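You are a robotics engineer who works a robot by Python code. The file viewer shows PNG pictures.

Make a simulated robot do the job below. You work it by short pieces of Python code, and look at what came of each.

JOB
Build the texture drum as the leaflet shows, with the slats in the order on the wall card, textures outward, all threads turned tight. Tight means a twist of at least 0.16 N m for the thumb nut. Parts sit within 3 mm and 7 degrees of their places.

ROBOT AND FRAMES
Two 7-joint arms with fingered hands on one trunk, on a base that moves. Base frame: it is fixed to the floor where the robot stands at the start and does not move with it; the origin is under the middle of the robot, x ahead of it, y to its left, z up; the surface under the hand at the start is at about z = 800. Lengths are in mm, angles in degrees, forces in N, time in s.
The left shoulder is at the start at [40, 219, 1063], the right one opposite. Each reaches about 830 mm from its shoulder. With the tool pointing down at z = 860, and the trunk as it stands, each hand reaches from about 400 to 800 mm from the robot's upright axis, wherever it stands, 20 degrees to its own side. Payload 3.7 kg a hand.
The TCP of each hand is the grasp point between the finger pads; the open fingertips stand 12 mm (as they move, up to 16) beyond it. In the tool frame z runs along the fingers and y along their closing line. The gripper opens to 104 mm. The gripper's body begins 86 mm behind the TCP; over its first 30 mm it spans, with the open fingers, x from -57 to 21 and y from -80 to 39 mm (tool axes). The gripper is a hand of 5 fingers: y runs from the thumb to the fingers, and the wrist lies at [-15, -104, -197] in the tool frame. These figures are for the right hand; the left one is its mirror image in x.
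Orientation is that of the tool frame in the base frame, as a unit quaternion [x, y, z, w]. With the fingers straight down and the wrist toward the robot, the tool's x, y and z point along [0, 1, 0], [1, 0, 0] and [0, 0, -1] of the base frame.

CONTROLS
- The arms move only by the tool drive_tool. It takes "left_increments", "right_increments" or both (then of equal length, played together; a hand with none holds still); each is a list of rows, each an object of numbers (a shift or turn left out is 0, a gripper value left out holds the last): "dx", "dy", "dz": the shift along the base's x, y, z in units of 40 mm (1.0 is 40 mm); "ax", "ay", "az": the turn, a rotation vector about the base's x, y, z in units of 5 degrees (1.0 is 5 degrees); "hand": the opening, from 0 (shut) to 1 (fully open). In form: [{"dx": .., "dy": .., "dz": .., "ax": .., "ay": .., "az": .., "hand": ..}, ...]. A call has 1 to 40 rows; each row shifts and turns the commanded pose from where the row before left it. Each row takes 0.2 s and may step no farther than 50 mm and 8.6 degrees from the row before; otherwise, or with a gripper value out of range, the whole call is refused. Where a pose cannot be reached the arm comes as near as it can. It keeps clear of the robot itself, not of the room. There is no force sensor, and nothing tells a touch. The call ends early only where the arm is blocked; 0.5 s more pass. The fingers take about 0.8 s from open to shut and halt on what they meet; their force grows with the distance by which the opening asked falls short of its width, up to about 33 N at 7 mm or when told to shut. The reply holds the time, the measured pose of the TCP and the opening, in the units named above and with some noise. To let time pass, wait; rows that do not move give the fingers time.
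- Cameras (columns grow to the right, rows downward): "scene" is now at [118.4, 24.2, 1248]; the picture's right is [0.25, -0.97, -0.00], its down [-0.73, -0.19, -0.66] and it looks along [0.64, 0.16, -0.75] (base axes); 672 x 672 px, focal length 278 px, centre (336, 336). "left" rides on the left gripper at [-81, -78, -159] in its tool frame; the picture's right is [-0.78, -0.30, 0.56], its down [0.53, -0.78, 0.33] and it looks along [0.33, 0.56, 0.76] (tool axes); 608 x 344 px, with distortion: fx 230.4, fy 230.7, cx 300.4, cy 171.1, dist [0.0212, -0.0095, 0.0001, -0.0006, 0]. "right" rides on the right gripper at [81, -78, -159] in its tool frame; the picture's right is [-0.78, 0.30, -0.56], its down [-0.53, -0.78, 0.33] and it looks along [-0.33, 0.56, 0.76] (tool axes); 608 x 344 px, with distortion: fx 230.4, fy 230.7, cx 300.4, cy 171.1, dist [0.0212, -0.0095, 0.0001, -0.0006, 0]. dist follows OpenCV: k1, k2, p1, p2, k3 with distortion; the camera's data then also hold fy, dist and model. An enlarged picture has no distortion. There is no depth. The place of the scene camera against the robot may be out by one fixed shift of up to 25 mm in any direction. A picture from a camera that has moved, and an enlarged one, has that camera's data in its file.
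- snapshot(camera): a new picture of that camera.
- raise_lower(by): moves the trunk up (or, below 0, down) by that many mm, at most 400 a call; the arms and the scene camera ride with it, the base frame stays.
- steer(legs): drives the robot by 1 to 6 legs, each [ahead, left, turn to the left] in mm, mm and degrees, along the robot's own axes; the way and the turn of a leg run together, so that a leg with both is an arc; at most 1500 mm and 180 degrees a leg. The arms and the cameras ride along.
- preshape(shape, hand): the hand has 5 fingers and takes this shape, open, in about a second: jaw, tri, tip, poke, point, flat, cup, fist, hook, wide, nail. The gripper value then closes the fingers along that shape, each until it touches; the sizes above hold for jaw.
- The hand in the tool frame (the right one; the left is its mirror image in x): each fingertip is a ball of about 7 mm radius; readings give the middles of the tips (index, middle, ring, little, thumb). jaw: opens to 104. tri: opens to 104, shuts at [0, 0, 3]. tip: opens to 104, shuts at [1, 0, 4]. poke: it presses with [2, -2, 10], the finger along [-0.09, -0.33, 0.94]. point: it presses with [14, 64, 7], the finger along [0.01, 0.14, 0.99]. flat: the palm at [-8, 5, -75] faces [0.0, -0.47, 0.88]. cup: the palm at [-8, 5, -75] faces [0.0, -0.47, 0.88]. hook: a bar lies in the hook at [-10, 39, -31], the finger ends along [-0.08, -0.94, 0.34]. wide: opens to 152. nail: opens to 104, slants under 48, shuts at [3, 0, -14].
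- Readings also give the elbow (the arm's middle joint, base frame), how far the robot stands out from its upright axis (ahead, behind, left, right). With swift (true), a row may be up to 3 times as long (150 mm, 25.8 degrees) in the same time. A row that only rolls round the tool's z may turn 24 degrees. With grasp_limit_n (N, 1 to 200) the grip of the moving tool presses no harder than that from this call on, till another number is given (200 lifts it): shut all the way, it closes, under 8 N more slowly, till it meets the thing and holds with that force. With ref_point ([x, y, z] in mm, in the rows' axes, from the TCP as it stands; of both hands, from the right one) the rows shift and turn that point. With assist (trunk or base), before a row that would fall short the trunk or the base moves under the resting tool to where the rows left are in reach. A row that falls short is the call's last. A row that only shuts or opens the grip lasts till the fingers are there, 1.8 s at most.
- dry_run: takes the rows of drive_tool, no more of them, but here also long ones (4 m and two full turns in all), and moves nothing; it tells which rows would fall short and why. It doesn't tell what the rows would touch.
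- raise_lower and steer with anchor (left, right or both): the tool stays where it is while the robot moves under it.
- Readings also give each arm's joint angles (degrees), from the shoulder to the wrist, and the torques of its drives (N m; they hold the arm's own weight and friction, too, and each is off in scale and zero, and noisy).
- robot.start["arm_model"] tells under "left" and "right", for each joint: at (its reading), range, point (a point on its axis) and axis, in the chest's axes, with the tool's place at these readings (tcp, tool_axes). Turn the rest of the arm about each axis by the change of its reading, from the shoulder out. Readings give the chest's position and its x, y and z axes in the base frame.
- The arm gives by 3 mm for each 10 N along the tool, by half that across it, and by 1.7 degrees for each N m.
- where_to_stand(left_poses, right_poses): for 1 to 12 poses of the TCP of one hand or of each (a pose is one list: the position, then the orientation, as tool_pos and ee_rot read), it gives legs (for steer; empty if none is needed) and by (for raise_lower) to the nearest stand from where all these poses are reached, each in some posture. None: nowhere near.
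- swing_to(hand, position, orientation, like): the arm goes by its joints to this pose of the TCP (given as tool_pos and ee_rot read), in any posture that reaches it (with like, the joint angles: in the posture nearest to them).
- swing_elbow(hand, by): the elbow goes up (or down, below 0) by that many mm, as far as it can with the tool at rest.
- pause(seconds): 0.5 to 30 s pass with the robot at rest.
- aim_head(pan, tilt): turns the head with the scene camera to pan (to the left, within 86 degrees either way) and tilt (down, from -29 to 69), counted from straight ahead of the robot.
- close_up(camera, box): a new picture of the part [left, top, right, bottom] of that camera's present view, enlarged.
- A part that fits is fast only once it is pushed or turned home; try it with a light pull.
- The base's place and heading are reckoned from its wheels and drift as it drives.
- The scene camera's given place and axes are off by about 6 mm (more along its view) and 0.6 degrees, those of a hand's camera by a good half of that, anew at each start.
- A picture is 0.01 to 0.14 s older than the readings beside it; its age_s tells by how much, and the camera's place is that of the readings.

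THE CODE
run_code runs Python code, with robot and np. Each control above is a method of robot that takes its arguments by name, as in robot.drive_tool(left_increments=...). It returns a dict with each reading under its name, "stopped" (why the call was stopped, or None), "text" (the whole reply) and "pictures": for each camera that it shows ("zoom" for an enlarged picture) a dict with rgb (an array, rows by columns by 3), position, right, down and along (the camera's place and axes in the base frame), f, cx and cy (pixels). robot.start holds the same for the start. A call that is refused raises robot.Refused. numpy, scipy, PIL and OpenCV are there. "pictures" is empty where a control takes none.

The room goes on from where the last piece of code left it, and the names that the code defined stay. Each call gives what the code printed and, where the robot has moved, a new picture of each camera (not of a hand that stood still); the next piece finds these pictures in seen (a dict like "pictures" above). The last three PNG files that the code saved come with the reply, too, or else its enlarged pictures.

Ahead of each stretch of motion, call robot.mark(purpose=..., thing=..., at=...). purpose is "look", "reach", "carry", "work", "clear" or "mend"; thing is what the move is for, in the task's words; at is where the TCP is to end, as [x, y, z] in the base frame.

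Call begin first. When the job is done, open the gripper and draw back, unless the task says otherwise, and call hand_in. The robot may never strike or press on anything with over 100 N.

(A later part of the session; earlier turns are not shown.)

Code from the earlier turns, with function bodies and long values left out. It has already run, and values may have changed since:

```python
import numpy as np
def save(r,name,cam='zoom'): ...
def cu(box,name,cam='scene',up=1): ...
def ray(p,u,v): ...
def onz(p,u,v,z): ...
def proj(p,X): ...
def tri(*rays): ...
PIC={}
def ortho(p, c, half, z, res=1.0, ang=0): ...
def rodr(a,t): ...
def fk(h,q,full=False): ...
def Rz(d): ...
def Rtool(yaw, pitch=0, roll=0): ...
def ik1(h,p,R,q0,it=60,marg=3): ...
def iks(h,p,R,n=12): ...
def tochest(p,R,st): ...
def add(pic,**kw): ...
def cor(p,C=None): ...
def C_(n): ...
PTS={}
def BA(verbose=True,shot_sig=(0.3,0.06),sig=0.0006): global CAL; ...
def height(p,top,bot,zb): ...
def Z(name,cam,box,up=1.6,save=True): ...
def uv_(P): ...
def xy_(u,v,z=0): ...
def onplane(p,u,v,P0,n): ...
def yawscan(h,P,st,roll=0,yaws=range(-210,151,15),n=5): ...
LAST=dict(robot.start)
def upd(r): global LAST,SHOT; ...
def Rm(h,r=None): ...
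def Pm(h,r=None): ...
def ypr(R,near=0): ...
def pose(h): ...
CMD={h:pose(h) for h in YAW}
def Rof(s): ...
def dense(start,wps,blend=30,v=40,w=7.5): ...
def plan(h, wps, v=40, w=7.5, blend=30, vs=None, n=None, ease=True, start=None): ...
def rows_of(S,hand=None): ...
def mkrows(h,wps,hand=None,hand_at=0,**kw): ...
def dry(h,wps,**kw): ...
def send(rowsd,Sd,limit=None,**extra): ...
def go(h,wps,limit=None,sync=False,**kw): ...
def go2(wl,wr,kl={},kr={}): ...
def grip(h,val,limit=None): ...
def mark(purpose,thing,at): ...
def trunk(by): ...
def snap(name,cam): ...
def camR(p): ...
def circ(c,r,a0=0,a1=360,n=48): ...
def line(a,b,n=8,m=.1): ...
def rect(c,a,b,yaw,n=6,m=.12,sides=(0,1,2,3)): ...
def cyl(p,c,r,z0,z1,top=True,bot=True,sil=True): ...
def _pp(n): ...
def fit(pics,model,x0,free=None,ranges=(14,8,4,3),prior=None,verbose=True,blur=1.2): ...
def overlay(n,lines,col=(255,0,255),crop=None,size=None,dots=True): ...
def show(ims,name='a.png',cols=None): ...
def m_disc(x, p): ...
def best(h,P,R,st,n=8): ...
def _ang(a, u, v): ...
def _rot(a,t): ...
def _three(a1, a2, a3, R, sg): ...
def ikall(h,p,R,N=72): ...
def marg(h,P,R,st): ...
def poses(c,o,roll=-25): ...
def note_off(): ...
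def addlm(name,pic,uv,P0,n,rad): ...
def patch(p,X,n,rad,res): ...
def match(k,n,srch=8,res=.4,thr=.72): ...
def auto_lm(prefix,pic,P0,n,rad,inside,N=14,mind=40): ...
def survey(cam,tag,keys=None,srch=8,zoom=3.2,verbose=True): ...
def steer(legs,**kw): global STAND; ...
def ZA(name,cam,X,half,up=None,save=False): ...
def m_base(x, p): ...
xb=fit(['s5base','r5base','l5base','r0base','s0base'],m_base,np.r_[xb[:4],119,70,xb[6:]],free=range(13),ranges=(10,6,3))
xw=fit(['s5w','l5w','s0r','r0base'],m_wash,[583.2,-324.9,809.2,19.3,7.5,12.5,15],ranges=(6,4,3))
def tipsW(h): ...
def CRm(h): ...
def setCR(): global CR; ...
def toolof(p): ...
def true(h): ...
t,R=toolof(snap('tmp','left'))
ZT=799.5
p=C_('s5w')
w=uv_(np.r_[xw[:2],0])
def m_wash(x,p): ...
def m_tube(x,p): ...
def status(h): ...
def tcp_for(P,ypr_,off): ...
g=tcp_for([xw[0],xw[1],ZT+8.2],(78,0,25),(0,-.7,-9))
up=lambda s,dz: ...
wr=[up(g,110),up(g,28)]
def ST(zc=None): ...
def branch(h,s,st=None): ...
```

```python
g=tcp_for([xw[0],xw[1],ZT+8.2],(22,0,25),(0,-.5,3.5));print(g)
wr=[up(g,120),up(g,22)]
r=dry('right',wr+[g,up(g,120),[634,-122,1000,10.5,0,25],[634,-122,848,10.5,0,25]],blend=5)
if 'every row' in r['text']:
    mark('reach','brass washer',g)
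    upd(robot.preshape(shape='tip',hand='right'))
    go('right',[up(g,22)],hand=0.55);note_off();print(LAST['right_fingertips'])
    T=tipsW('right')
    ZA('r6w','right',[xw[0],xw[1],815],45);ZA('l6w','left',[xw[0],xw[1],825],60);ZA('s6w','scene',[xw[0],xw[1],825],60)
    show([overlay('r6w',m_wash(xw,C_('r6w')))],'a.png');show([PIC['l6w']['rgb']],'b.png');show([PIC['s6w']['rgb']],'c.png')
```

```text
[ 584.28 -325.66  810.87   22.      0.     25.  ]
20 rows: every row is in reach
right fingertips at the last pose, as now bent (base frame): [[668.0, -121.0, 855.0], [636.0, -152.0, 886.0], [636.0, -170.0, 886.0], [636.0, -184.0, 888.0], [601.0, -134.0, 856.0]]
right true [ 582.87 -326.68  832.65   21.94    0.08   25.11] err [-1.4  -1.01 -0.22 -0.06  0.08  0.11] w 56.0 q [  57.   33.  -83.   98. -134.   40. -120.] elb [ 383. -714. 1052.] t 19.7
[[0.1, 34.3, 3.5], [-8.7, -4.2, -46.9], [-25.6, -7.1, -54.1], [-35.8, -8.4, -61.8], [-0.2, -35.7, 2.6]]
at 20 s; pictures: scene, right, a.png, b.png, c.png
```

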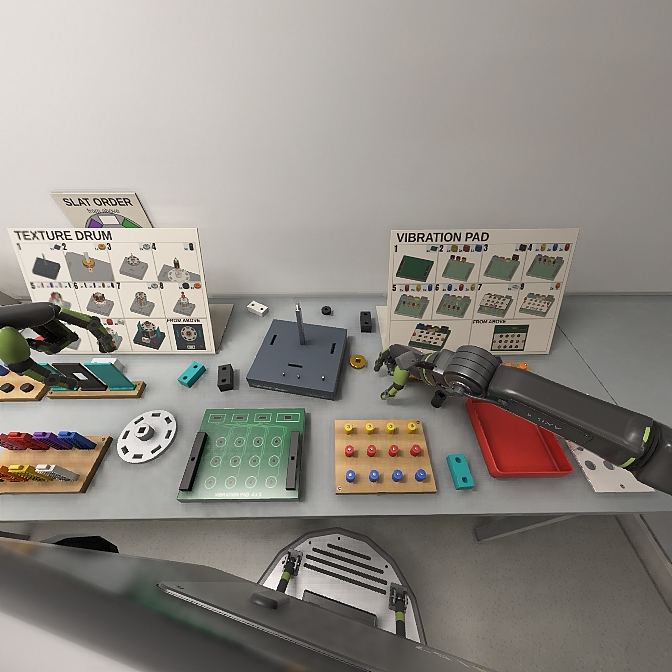

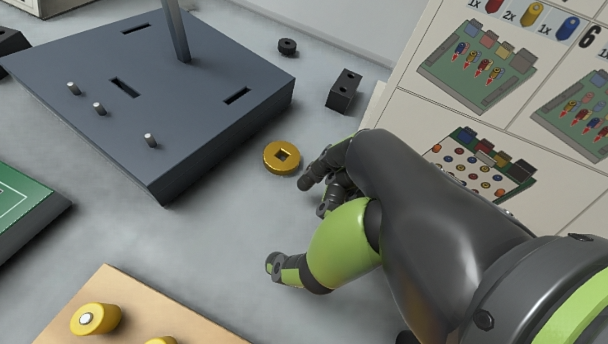

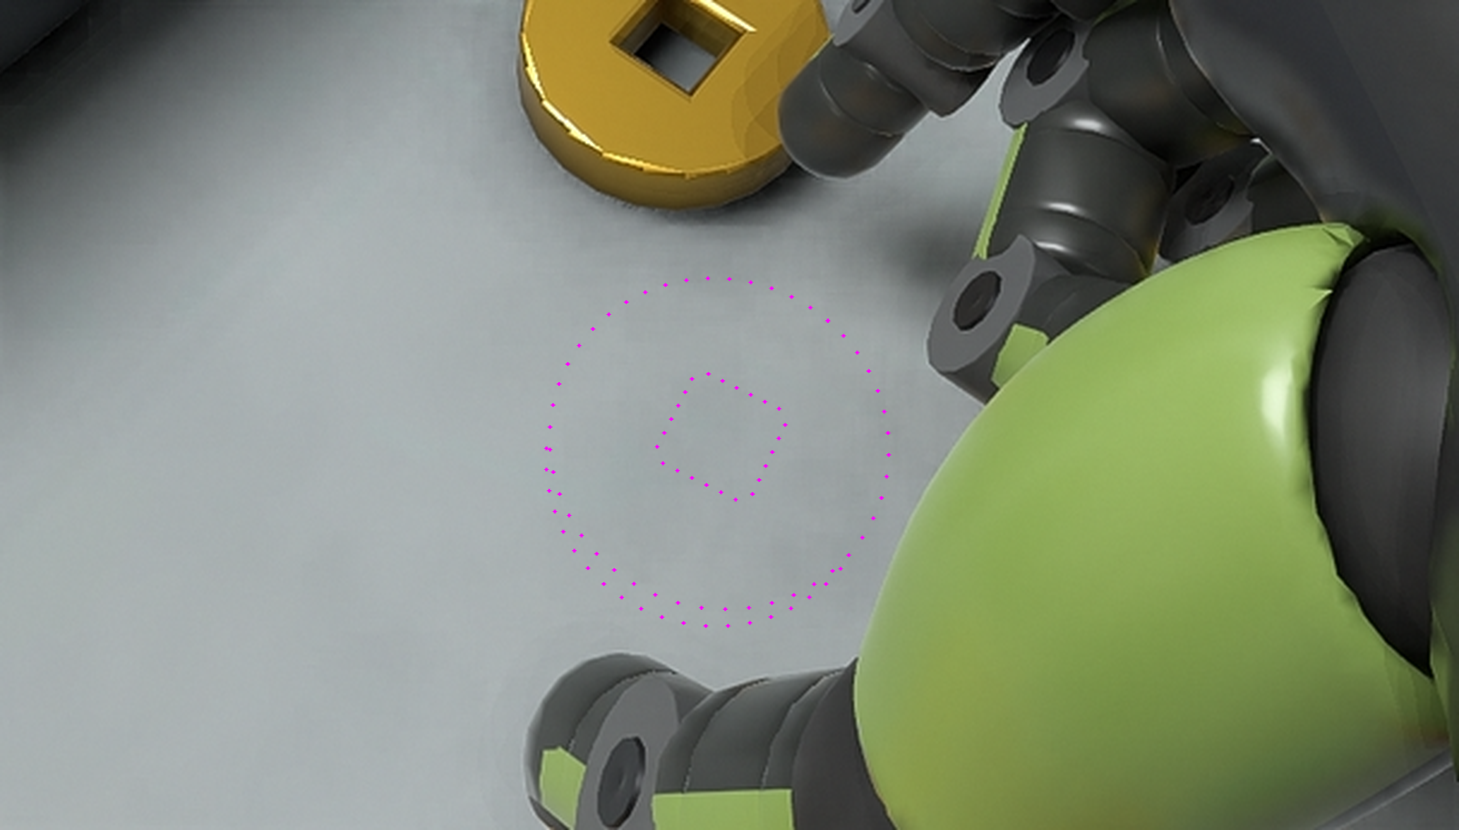

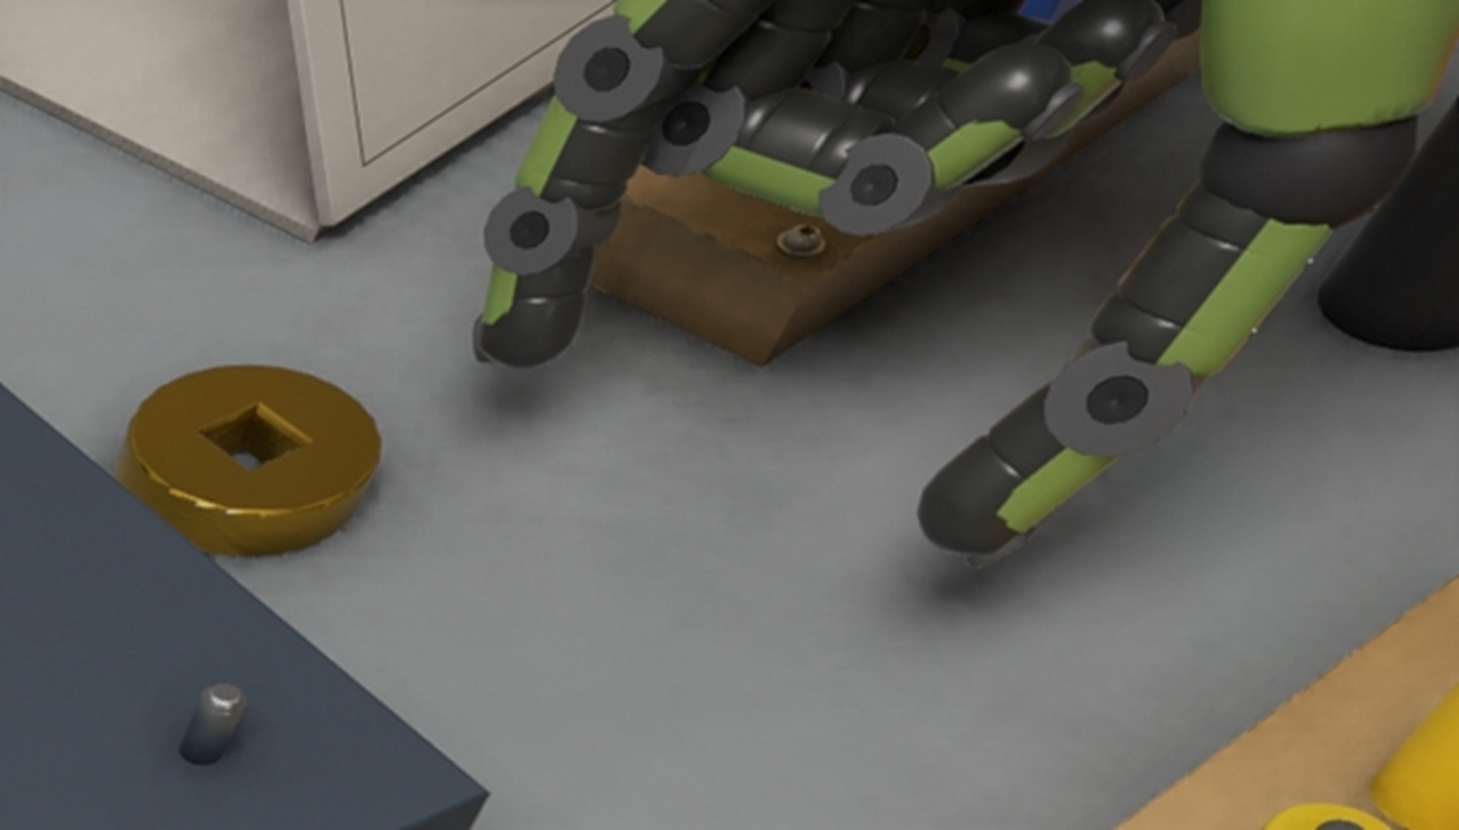

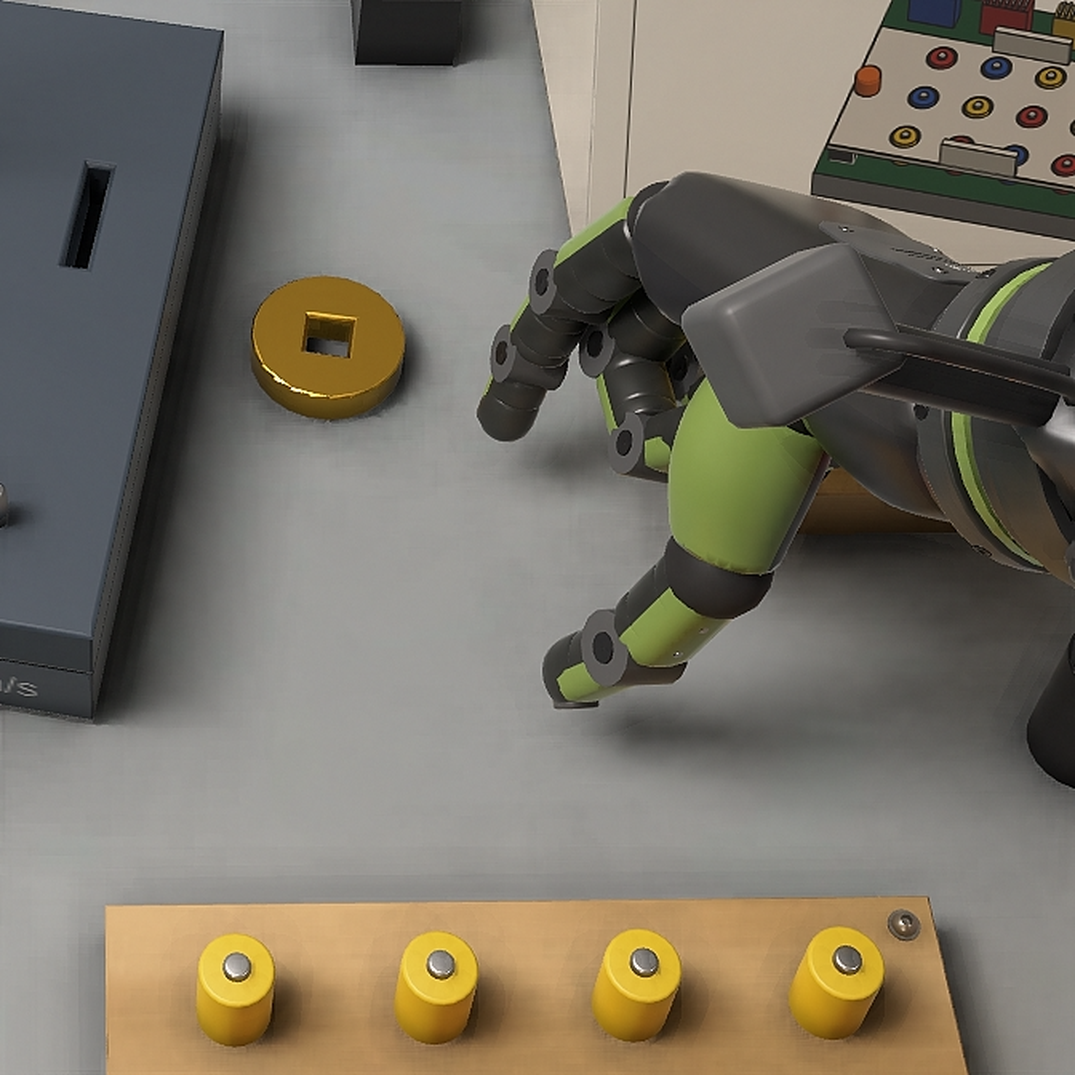

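```python
c=onz(C_('s6w'),329,336,809);print(c)
ZA('r6w','right',c,30);ZA('l6w','left',c,30)
xw=fit(['s6w','r6w','l6w'],m_wash,[c[0],c[1],809,19.3,9.6,12.5,10],ranges=(10,6,4,3))
ZA('s6base','scene',[610,-120,870],125,up=1.8);ZA('r6base','right',[610,-130,850],100)
fit(['s6base'],m_base,xb,free=[0,1,3],ranges=(6,3));fit(['r6base'],m_base,xb,free=[0,1,3],ranges=(6,3));print(xb[:4])
show([overlay(n,m_wash(xw,C_(n)),crop=20,size=480) for n in['s6w','r6w','l6w']],'a.png')
show([overlay('r6base',m_base(xb,C_('r6base')))],'b.png')
print(uv_(np.r_[xw[:2],0]),uv_(PTS['bFR']),uv_(PTS['bBR']),LAST['chest position'])
```

```text
[ 640.63 -263.12  809.  ]
fit [ 640.99 -262.78  808.51   19.67    8.38   12.4     7.23] n 160 med 0.67 in 0.79
fit [ 635.05 -122.86  838.43    4.22  119.54   70.05   99.89   75.91   -0.5    32.78    5.88   67.49    4.9   118.  ] n 221 med 0.32 in 0.94
fit [ 633.52 -122.59  838.43    4.48  119.54   70.05   99.89   75.91   -0.5    32.78    5.88   67.49    4.9   118.  ] n 194 med 0.73 in 0.81
[ 634.49 -122.3   838.43    4.2 ]
[ 550.4  -420.69    0.  ] [ 444.34 -359.05  838.73] [ 630.19 -394.56  838.76] [114.8, -336.7, 1201.9]
at 20 s; pictures: a.png, b.png
```

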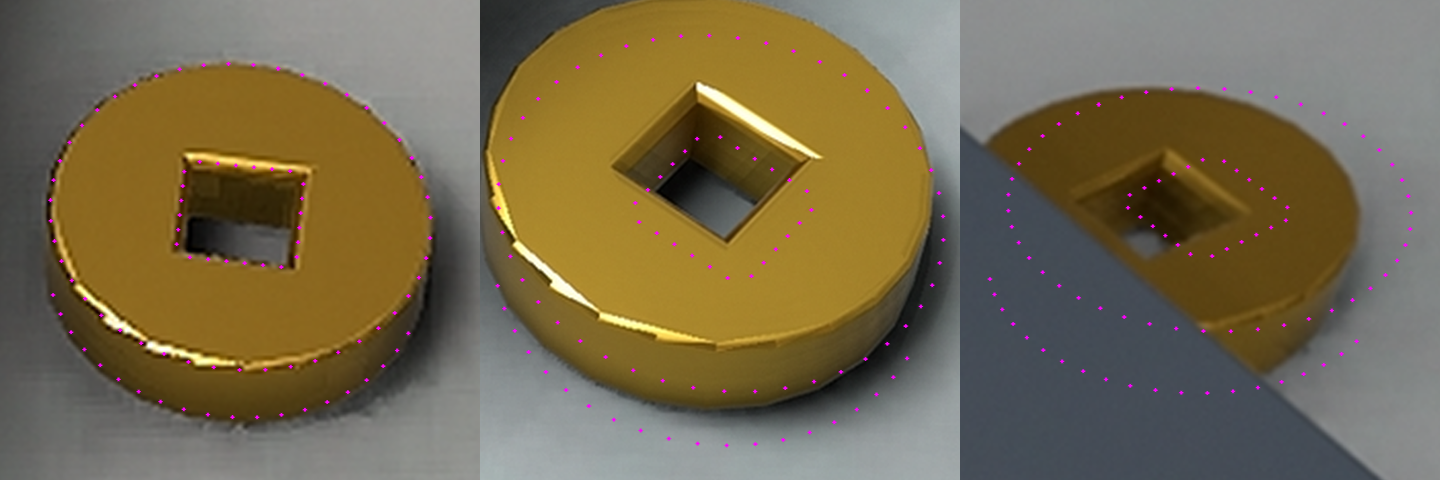

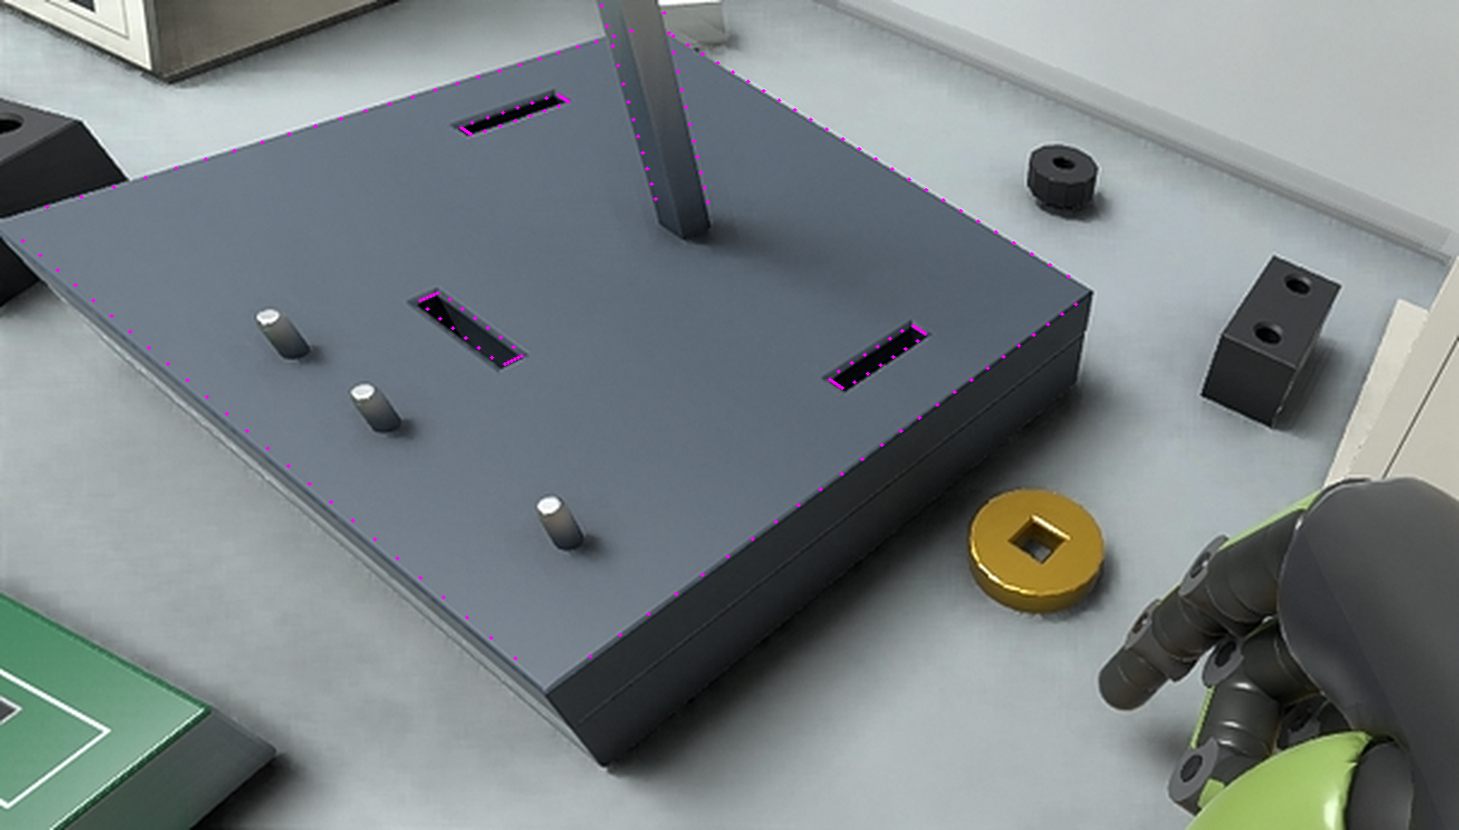

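```python
ZA('s6w2','scene',c,30);ZA('r6w','right',c,30);ZA('l6w','left',c,30)
for n in['s6w2','r6w','l6w']:
    x=fit([n],m_wash,[c[0]+3,c[1]+3,809,19.6,9.6,12.8,7],free=[0,1,6],ranges=(40,25,15,8,4))
xw=fit(['s6w2','r6w'],m_wash,fit(['r6w'],m_wash,[c[0]+3,c[1]+3,809,19.6,9.6,12.8,7],free=[0,1,6],ranges=(40,25,15,8,4)),ranges=(8,5,3))
show([overlay(n,m_wash(xw,C_(n)),crop=20,size=480) for n in['s6w2','r6w','l6w']],'a.png')
```

```text
fit [ 644.29 -258.49  809.     19.6     9.6    12.8     4.94] n 92 med 0.38 in 0.97
fit [ 643.48 -258.97  809.     19.6     9.6    12.8     5.74] n 83 med 0.65 in 0.7
fit [ 643.02 -257.97  809.     19.6     9.6    12.8     9.34] n 58 med 0.52 in 0.71
fit [ 643.48 -258.97  809.     19.6     9.6    12.8     5.74] n 83 med 0.65 in 0.7
fit [ 643.93 -258.72  808.48   19.67   10.34   12.8     5.7 ] n 162 med 0.78 in 0.77
at 20 s; pictures: a.png
```

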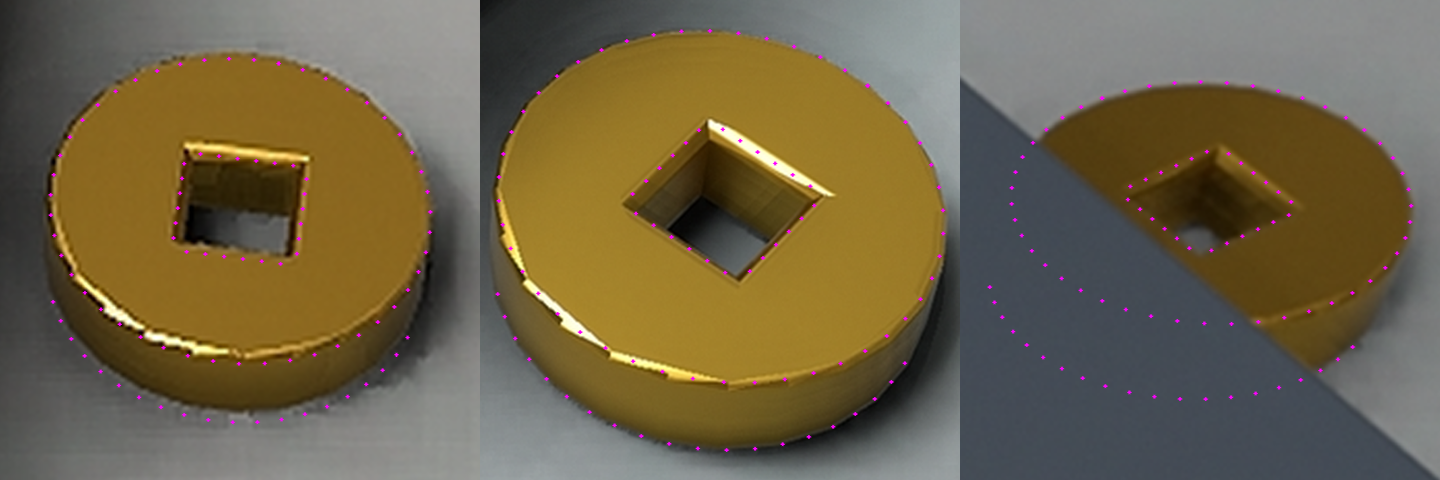

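```python
print('leaflet2 corner',uv_(onz(C_('s5w'),585,264,ZT)),uv_(np.r_[xw[:2],0]))
g=tcp_for([xw[0],xw[1],ZT+8.2],(5,0,25),(0,-.5,3.2));print(g)
r=dry('right',[up(g,32),g,up(g,120),[634,-122,1000,3.5,0,25],[634,-122,848,3.5,0,25]],blend=5)
if 'every row' in r['text']:
    mark('mend','brass washer',up(g,22))
    go('right',[up(g,34),up(g,20)],v=25,blend=20)
    ZA('r7w','right',[xw[0],xw[1],812],40);ZA('s7w','scene',[xw[0],xw[1],825],60)
    x=fit(['r7w'],m_wash,xw,free=[0,1,6],ranges=(20,10,5,3))
    show([overlay('r7w',m_wash(xw,C_('r7w')))],'a.png');show([PIC['s7w']['rgb']],'c.png')
```

```text
leaflet2 corner [ 568.29 -489.33  799.5 ] [ 554.3  -417.54    0.  ]
[ 644.55 -260.03  810.6     5.      0.     25.  ]
15 rows: every row is in reach
right fingertips at the last pose, as now bent (base frame): [[669.0, -120.0, 843.0], [632.0, -152.0, 886.0], [630.0, -170.0, 886.0], [630.0, -183.0, 888.0], [598.0, -125.0, 844.0]]
right true [ 645.86 -262.    830.19    5.38   -0.18   25.16] err [ 1.31 -1.98 -0.41  0.38 -0.18  0.16] w 56.1 q [  56.   17.  -78.   84. -149.   50. -102.] elb [ 410. -629. 1034.] t 21.5
fit [ 643.81 -259.26  808.48   19.67   10.34   12.8     6.18] n 91 med 0.72 in 0.84
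at 21 s; pictures: scene, right, a.png, c.png
```

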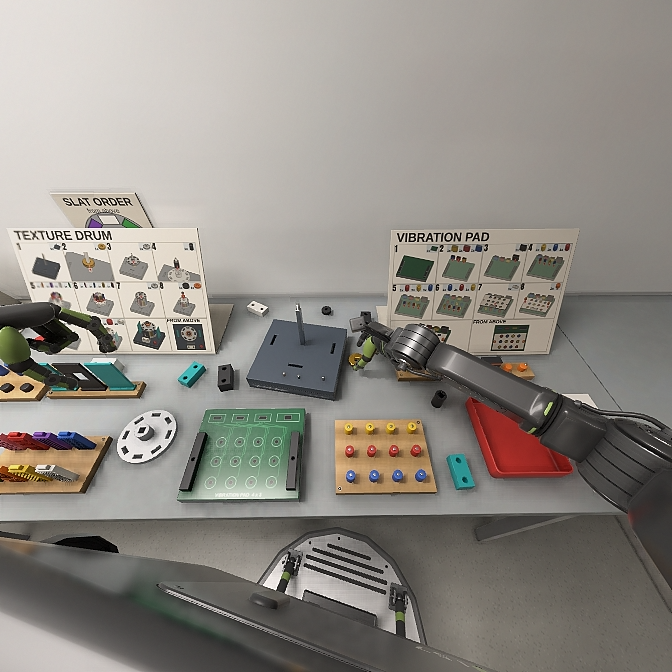

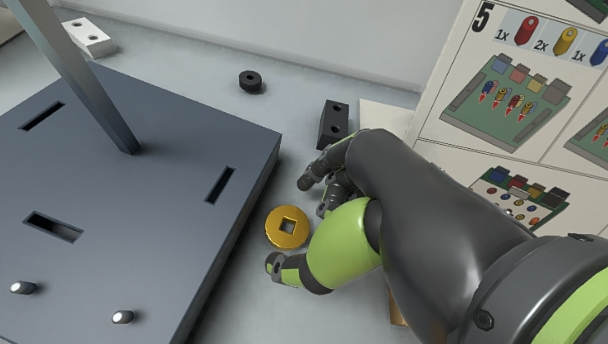

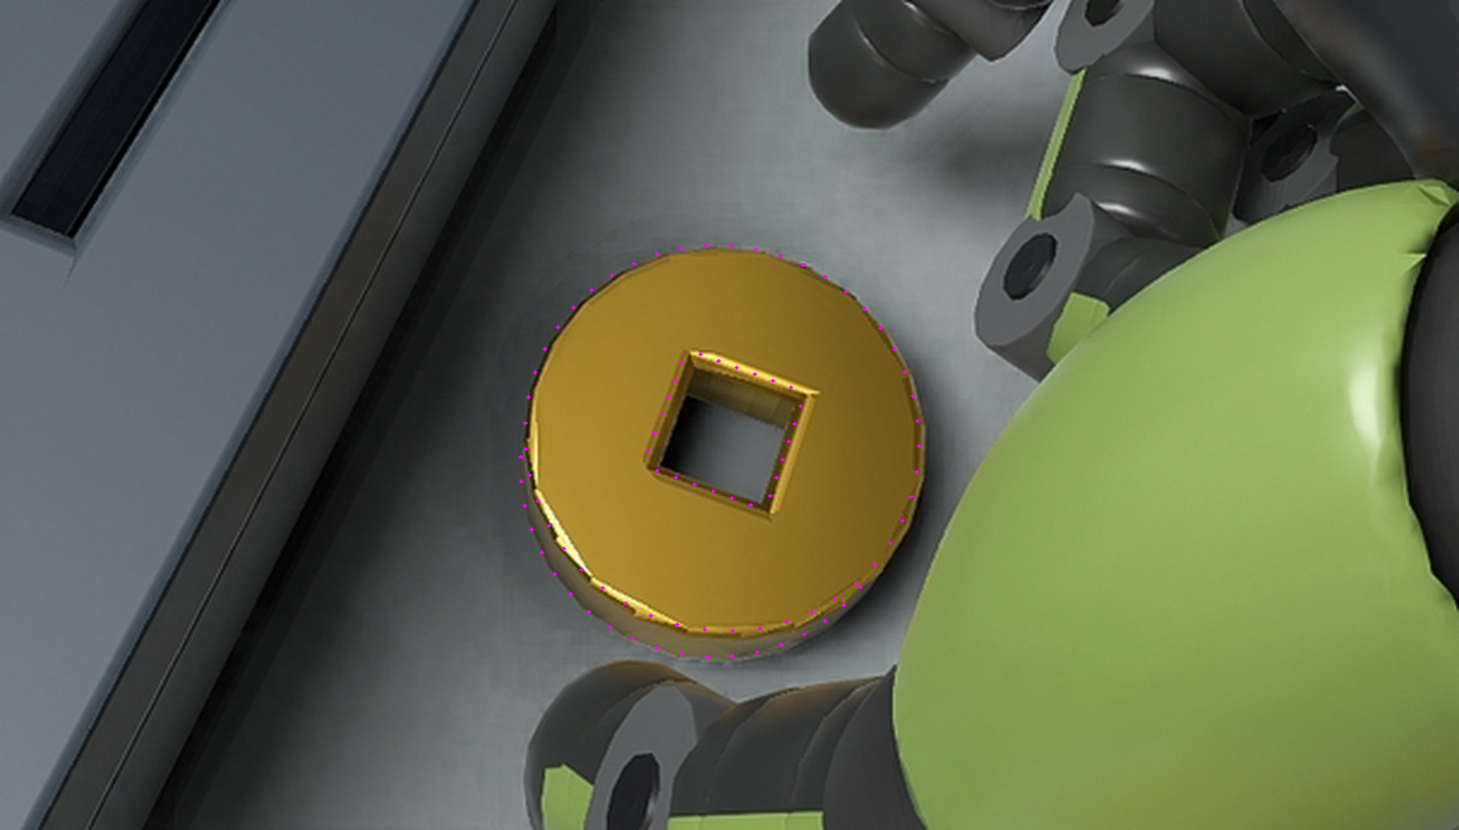

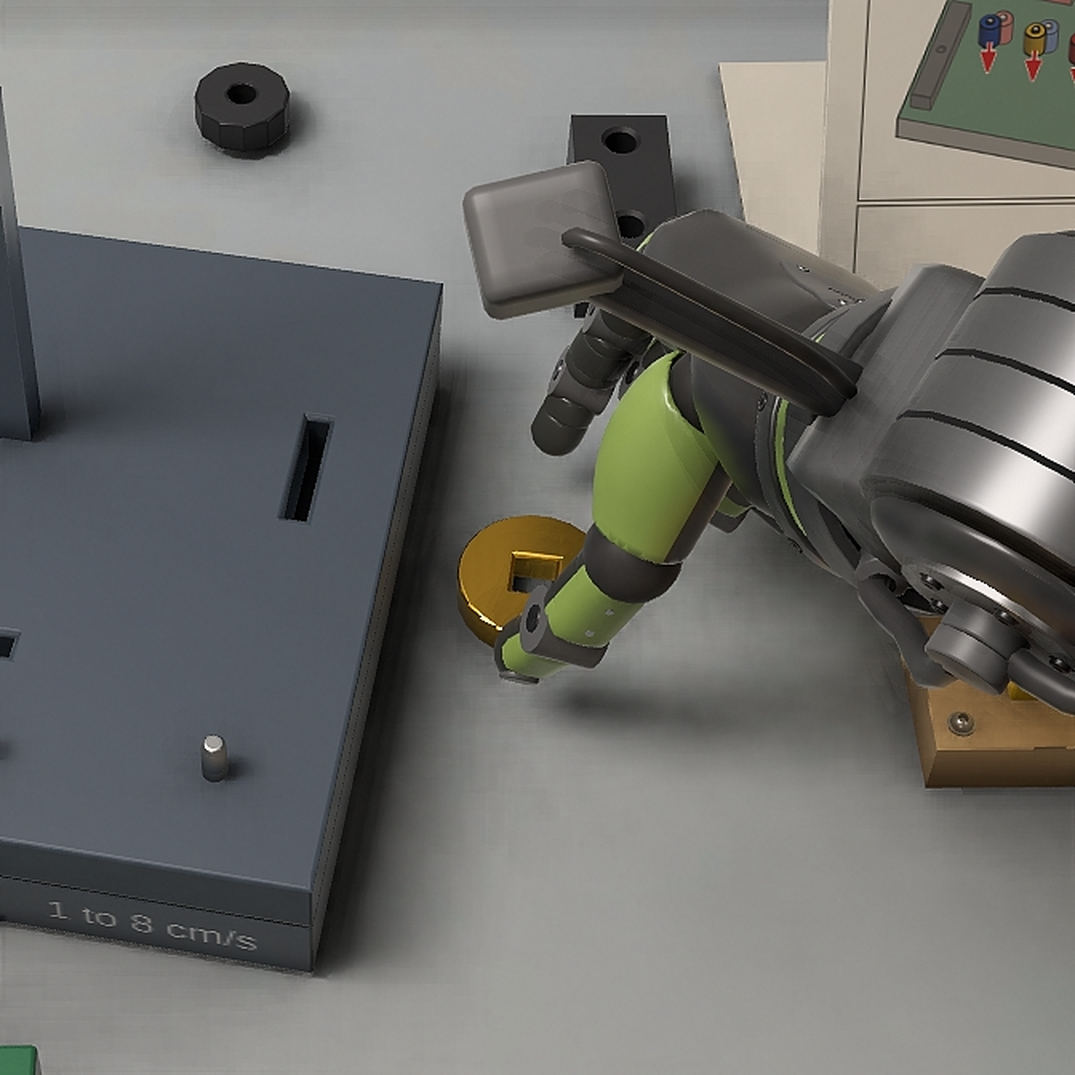

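```python
print(true('right')-CMD['right'])
def goc(h,wps,**kw):
    # move with the present tracking error taken out
    e=true(h)-CMD[h];r=go(h,[np.array(w,float)-e for w in wps],**kw);print('   miss',true(h)-np.array(wps[-1],float));return r
g=tcp_for([643.8,-259.1,ZT+8.0],(5,0,25),(0,-.5,3.2))
mark('reach','brass washer',g)
goc('right',[g],v=8)
ZA('r8w','right',[xw[0],xw[1],812],40)
x=fit(['r8w'],m_wash,xw,free=[0,1,6],ranges=(10,5,3))
print(LAST['right_fingertips'],LAST['right_joint torques'])
show([overlay('r8w',m_wash(x,C_('r8w')))],'a.png')
```

```text
[ 1.31 -1.98 -0.41  0.38 -0.18  0.16]
right true [ 645.41 -259.33  813.6     4.95    0.12   25.09] err [ 2.31 -0.9   2.79  0.33 -0.06  0.26] w 55.8 q [  54.   16.  -79.   82. -152.   49. -101.] elb [ 408. -625. 1022.] t 22.5
   miss [ 0.99  1.08  3.2  -0.05  0.12  0.09]
fit [ 645.13 -258.59  808.48   19.67   10.34   12.8     5.61] n 75 med 1.0 in 0.71
[[0.1, 34.3, 3.5], [-8.7, -4.2, -46.9], [-25.6, -7.1, -54.1], [-35.8, -8.4, -61.8], [1.1, -36.1, 2.6]] [11.8, -0.86, 3.01, 2.96, -0.25, -0.4, -0.1]
at 22 s; pictures: scene, right, a.png
```

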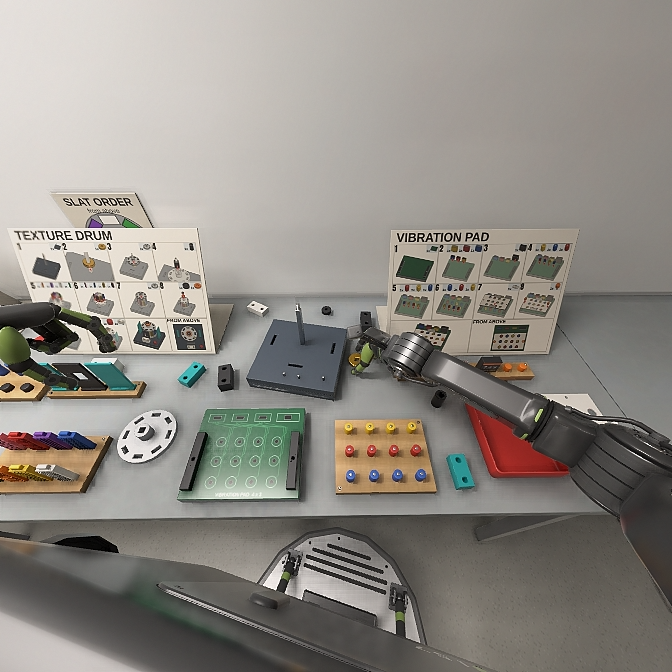

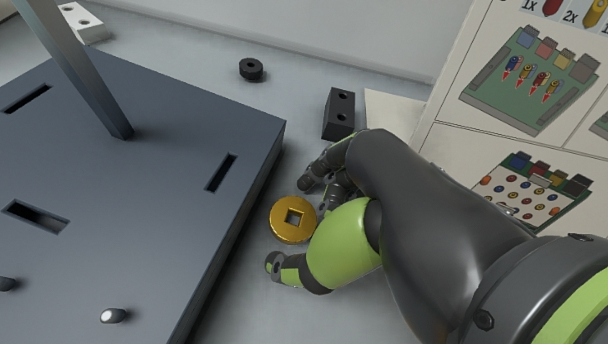

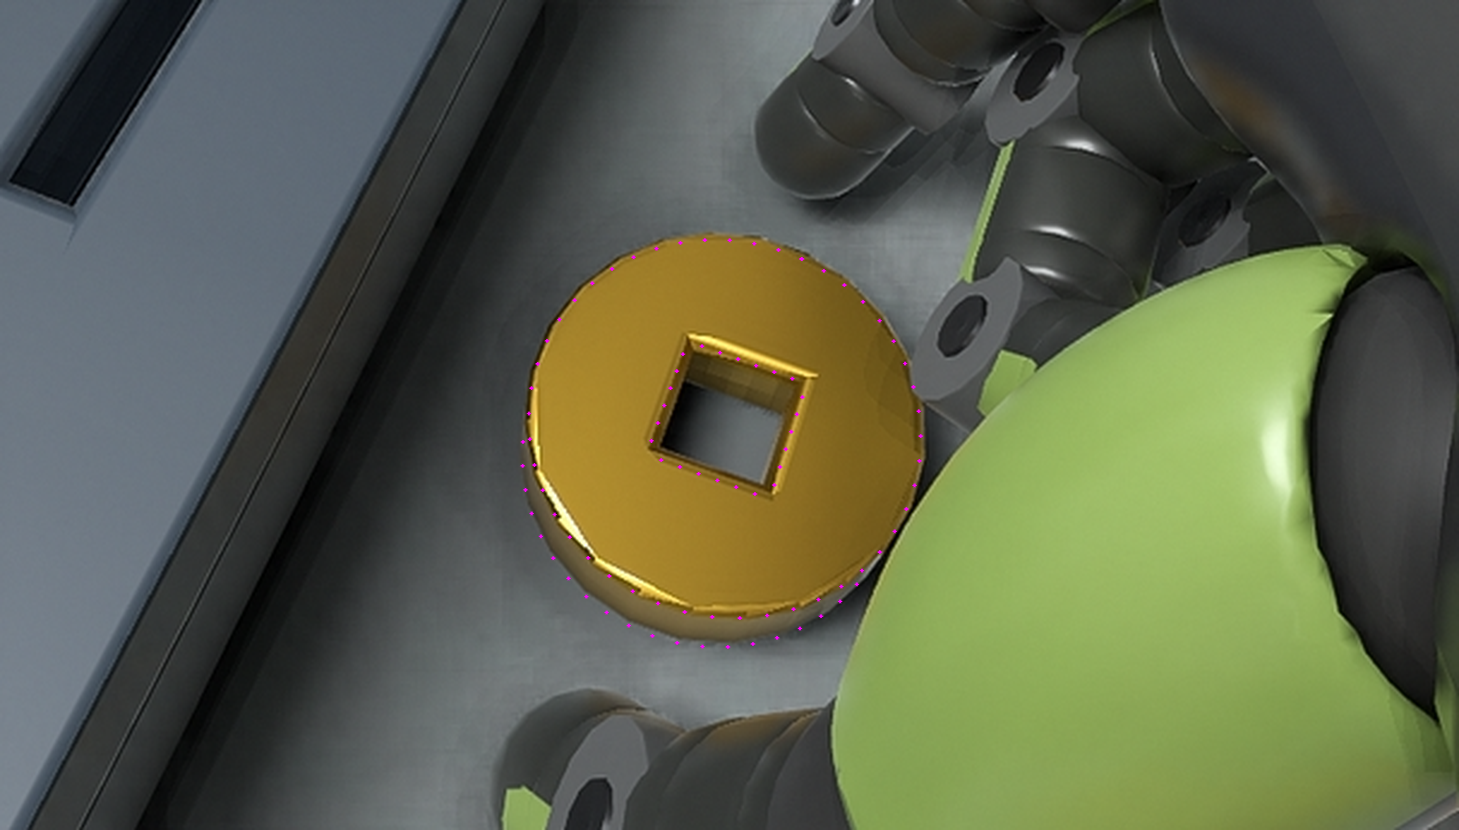

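```python
print(true('left'),pose('left'),pose('right'))
for n in['v5l','l6w']:print(PIC[n]['position'])
for n in['v5s','s6w','s6w2','s7w']:print(PIC[n]['position'],PIC[n]['along']*100)
ZA('l8w','left',[xw[0]-10,xw[1],815],35);ZA('s8w','scene',[xw[0],xw[1],815],40)
print(PIC['s8w']['position'])
x=fit(['r8w'],m_wash,xw,free=[0,1,2,6],ranges=(10,5,3));x=fit(['r7w'],m_wash,xw,free=[0,1,2,6],ranges=(10,5,3));x=fit(['r6w'],m_wash,xw,free=[0,1,2,6],ranges=(10,5,3))
show([PIC['l8w']['rgb']],'a.png');show([PIC['s8w']['rgb']],'b.png')
```

```text
[ 369.1   102.56 1030.68    0.03    0.03  -25.13] [ 369.9   103.6  1030.4     0.04    0.16  -25.16] [ 644.3  -262.1   812.9     4.82   -0.01   24.93]
[ 291.2   96.3 1208.7]
[ 291.1   96.5 1208.7]
[ 229.5 -311.4 1387.1] [ 64.11  16.45 -74.96]
[ 229.3 -310.9 1387.1] [ 64.11  16.43 -74.96]
[ 229.4 -310.9 1387.1] [ 64.11  16.43 -74.97]
[ 229.7 -310.3 1387. ] [ 64.1   16.4  -74.99]
[ 228.9 -310.5 1387.1]
fit [ 644.61 -258.69  810.36   19.67   10.34   12.8     5.44] n 83 med 0.66 in 0.8
fit [ 643.97 -259.2   808.01   19.67   10.34   12.8     6.12] n 90 med 0.62 in 0.84
fit [ 643.83 -258.78  808.55   19.67   10.34   12.8     5.6 ] n 85 med 0.57 in 0.85
at 22 s; pictures: a.png, b.png
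```

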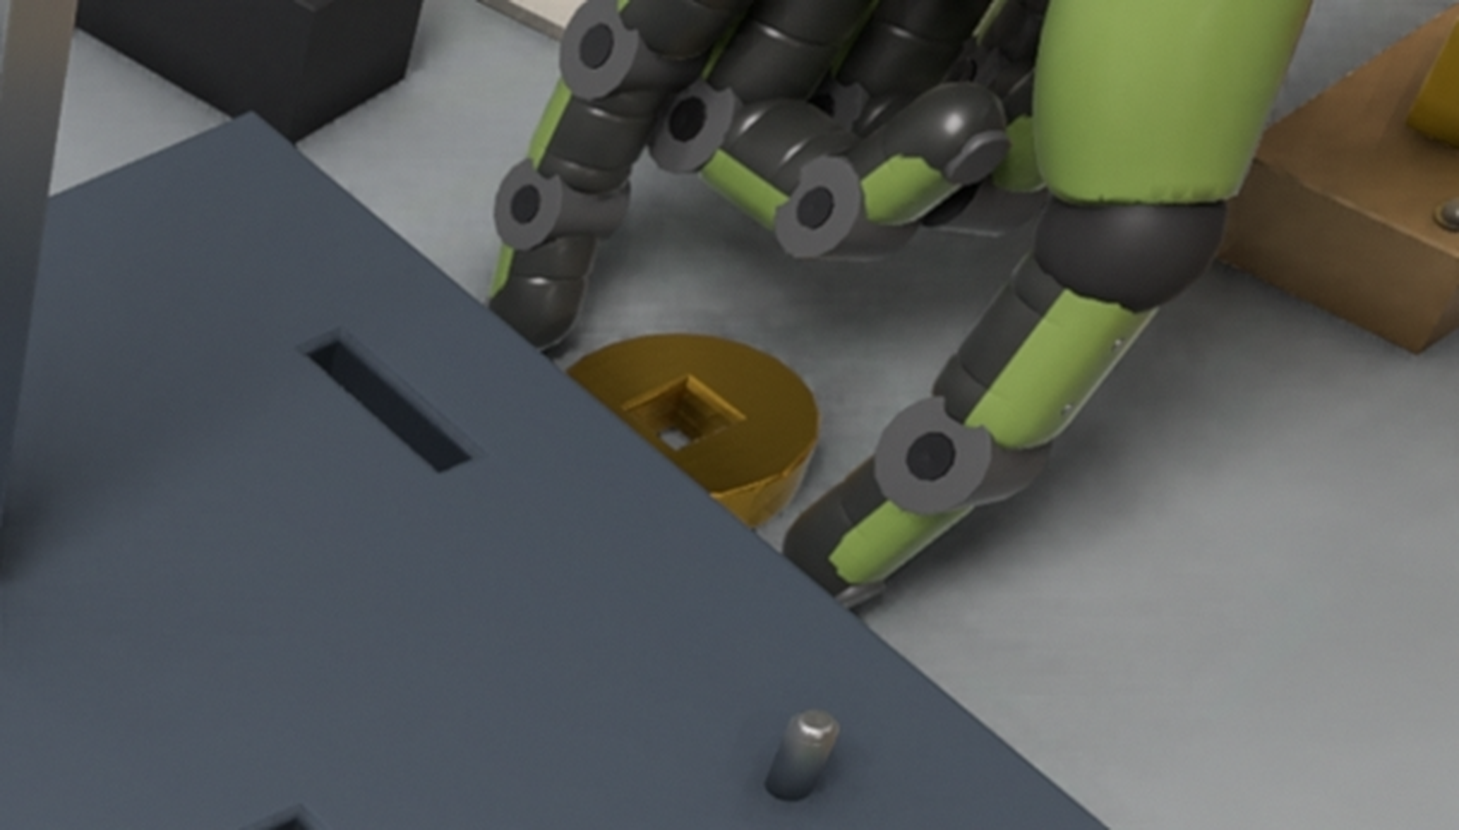

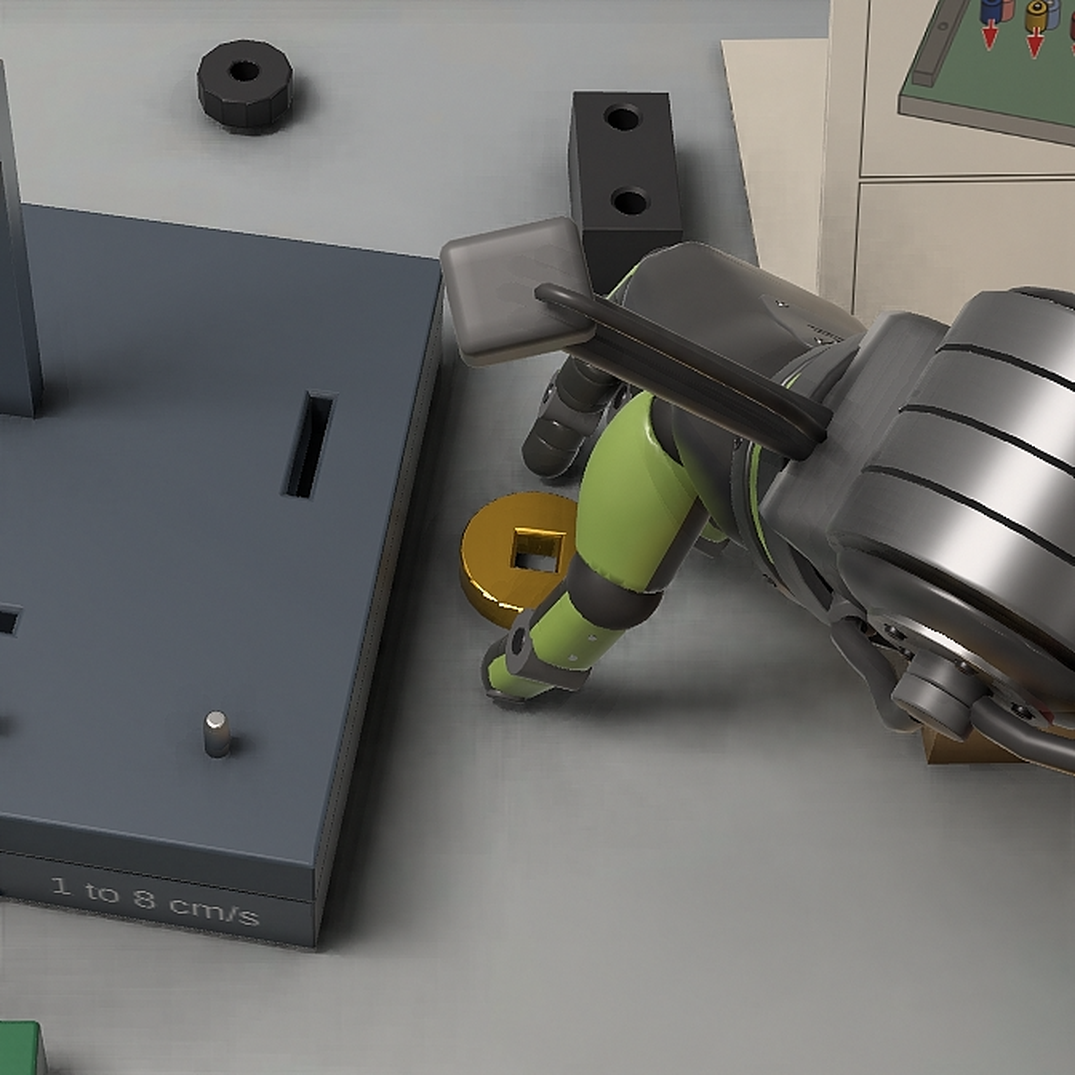

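```python
print(true('right'))
ZA('r8w2','right',[xw[0],xw[1],812],40)
x=fit(['r8w2'],m_wash,xw,free=[0,1,2,6],ranges=(10,5,3))
ZA('r8base','right',[620,-150,850],100)
fit(['r8base'],m_base,xb,free=[0,1,2,3],ranges=(10,6,3));fit(['r6base'],m_base,xb,free=[0,1,2,3],ranges=(10,6,3));print(xb[:4])
t,R=toolof(PIC['r8w2'])
X,e=tri(ray(C_('s8w'),547,452),ray(C_('r8w'),815,140));print('idx tip',X,R.T@(X-t),e)
X,e=tri(ray(C_('s8w'),517,641),ray(C_('l8w'),930,456));print('th IP',X,R.T@(X-t),e)
print(tipsW('right'))
```

```text
[ 645.41 -259.33  813.6     4.95    0.12   25.09]
fit [ 644.54 -258.69  810.51   19.67   10.34   12.8     5.45] n 83 med 0.65 in 0.78
fit [ 635.64 -122.24  839.31    4.41  119.54   70.05   99.89   75.91   -0.5    32.78    5.88   67.49    4.9   118.  ] n 160 med 0.39 in 0.9
fit [ 633.15 -123.35  839.28    4.41  119.54   70.05   99.89   75.91   -0.5    32.78    5.88   67.49    4.9   118.  ] n 194 med 0.32 in 0.94
[ 634.49 -122.3   838.43    4.2 ]
idx tip [ 681.21 -254.19  804.27] [-2.15 36.09  9.38] [0.19272500170378498, 0.19272500170367857]
th IP [ 599.16 -261.91  831.44] [  8.89 -46.26 -15.64] [0.28243663224568605, 0.28243663224554816]
[[ 678.35 -257.66  809.76]
 [ 642.45 -290.01  851.77]
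 [ 641.1  -308.55  851.17]
 [ 640.85 -321.11  853.86]
 [ 608.15 -263.05  811.01]]
at 22 s; pictures: 184_zoom.png, 186_zoom.png
```

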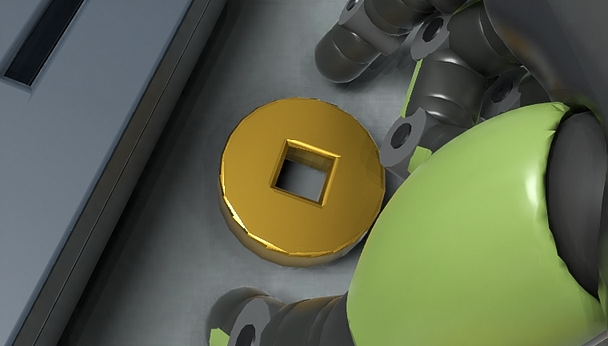

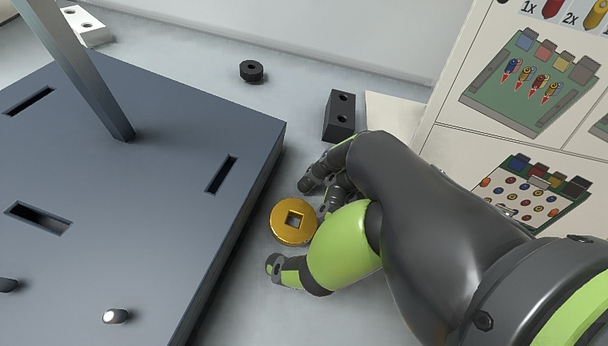

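```python
r=upd(robot.drive_tool(right_increments=[{'dz':1.6/40},{'hand':0.0}],grasp_limit_n=14));CMD['right'][2]+=1.6;status('right');print(LAST['right_fingertips'])
ZA('r9w','right',[xw[0],xw[1],812],40)
x=fit(['r9w'],m_wash,xw,free=[0,1,2,6],ranges=(20,10,5,3))
show([overlay('r9w',m_wash(x,C_('r9w')))],'a.png')
```

```text
right true [ 644.15 -259.49  812.64    4.81   -0.01   24.98] err [ 1.04 -1.06  0.23  0.19 -0.19  0.15] w 33.8 q [  54.   16.  -79.   82. -152.   49. -101.] elb [ 406. -624. 1020.] t 24.6
[[-0.2, 20.3, 4.6], [-9.0, -3.6, -53.9], [-25.0, -7.1, -61.0], [-36.1, -7.9, -67.5], [0.6, -28.0, 3.4]]
fit [ 643.43 -260.    808.16   19.67   10.34   12.8     6.4 ] n 53 med 0.82 in 0.68
at 25 s; pictures: scene, right, a.png
```

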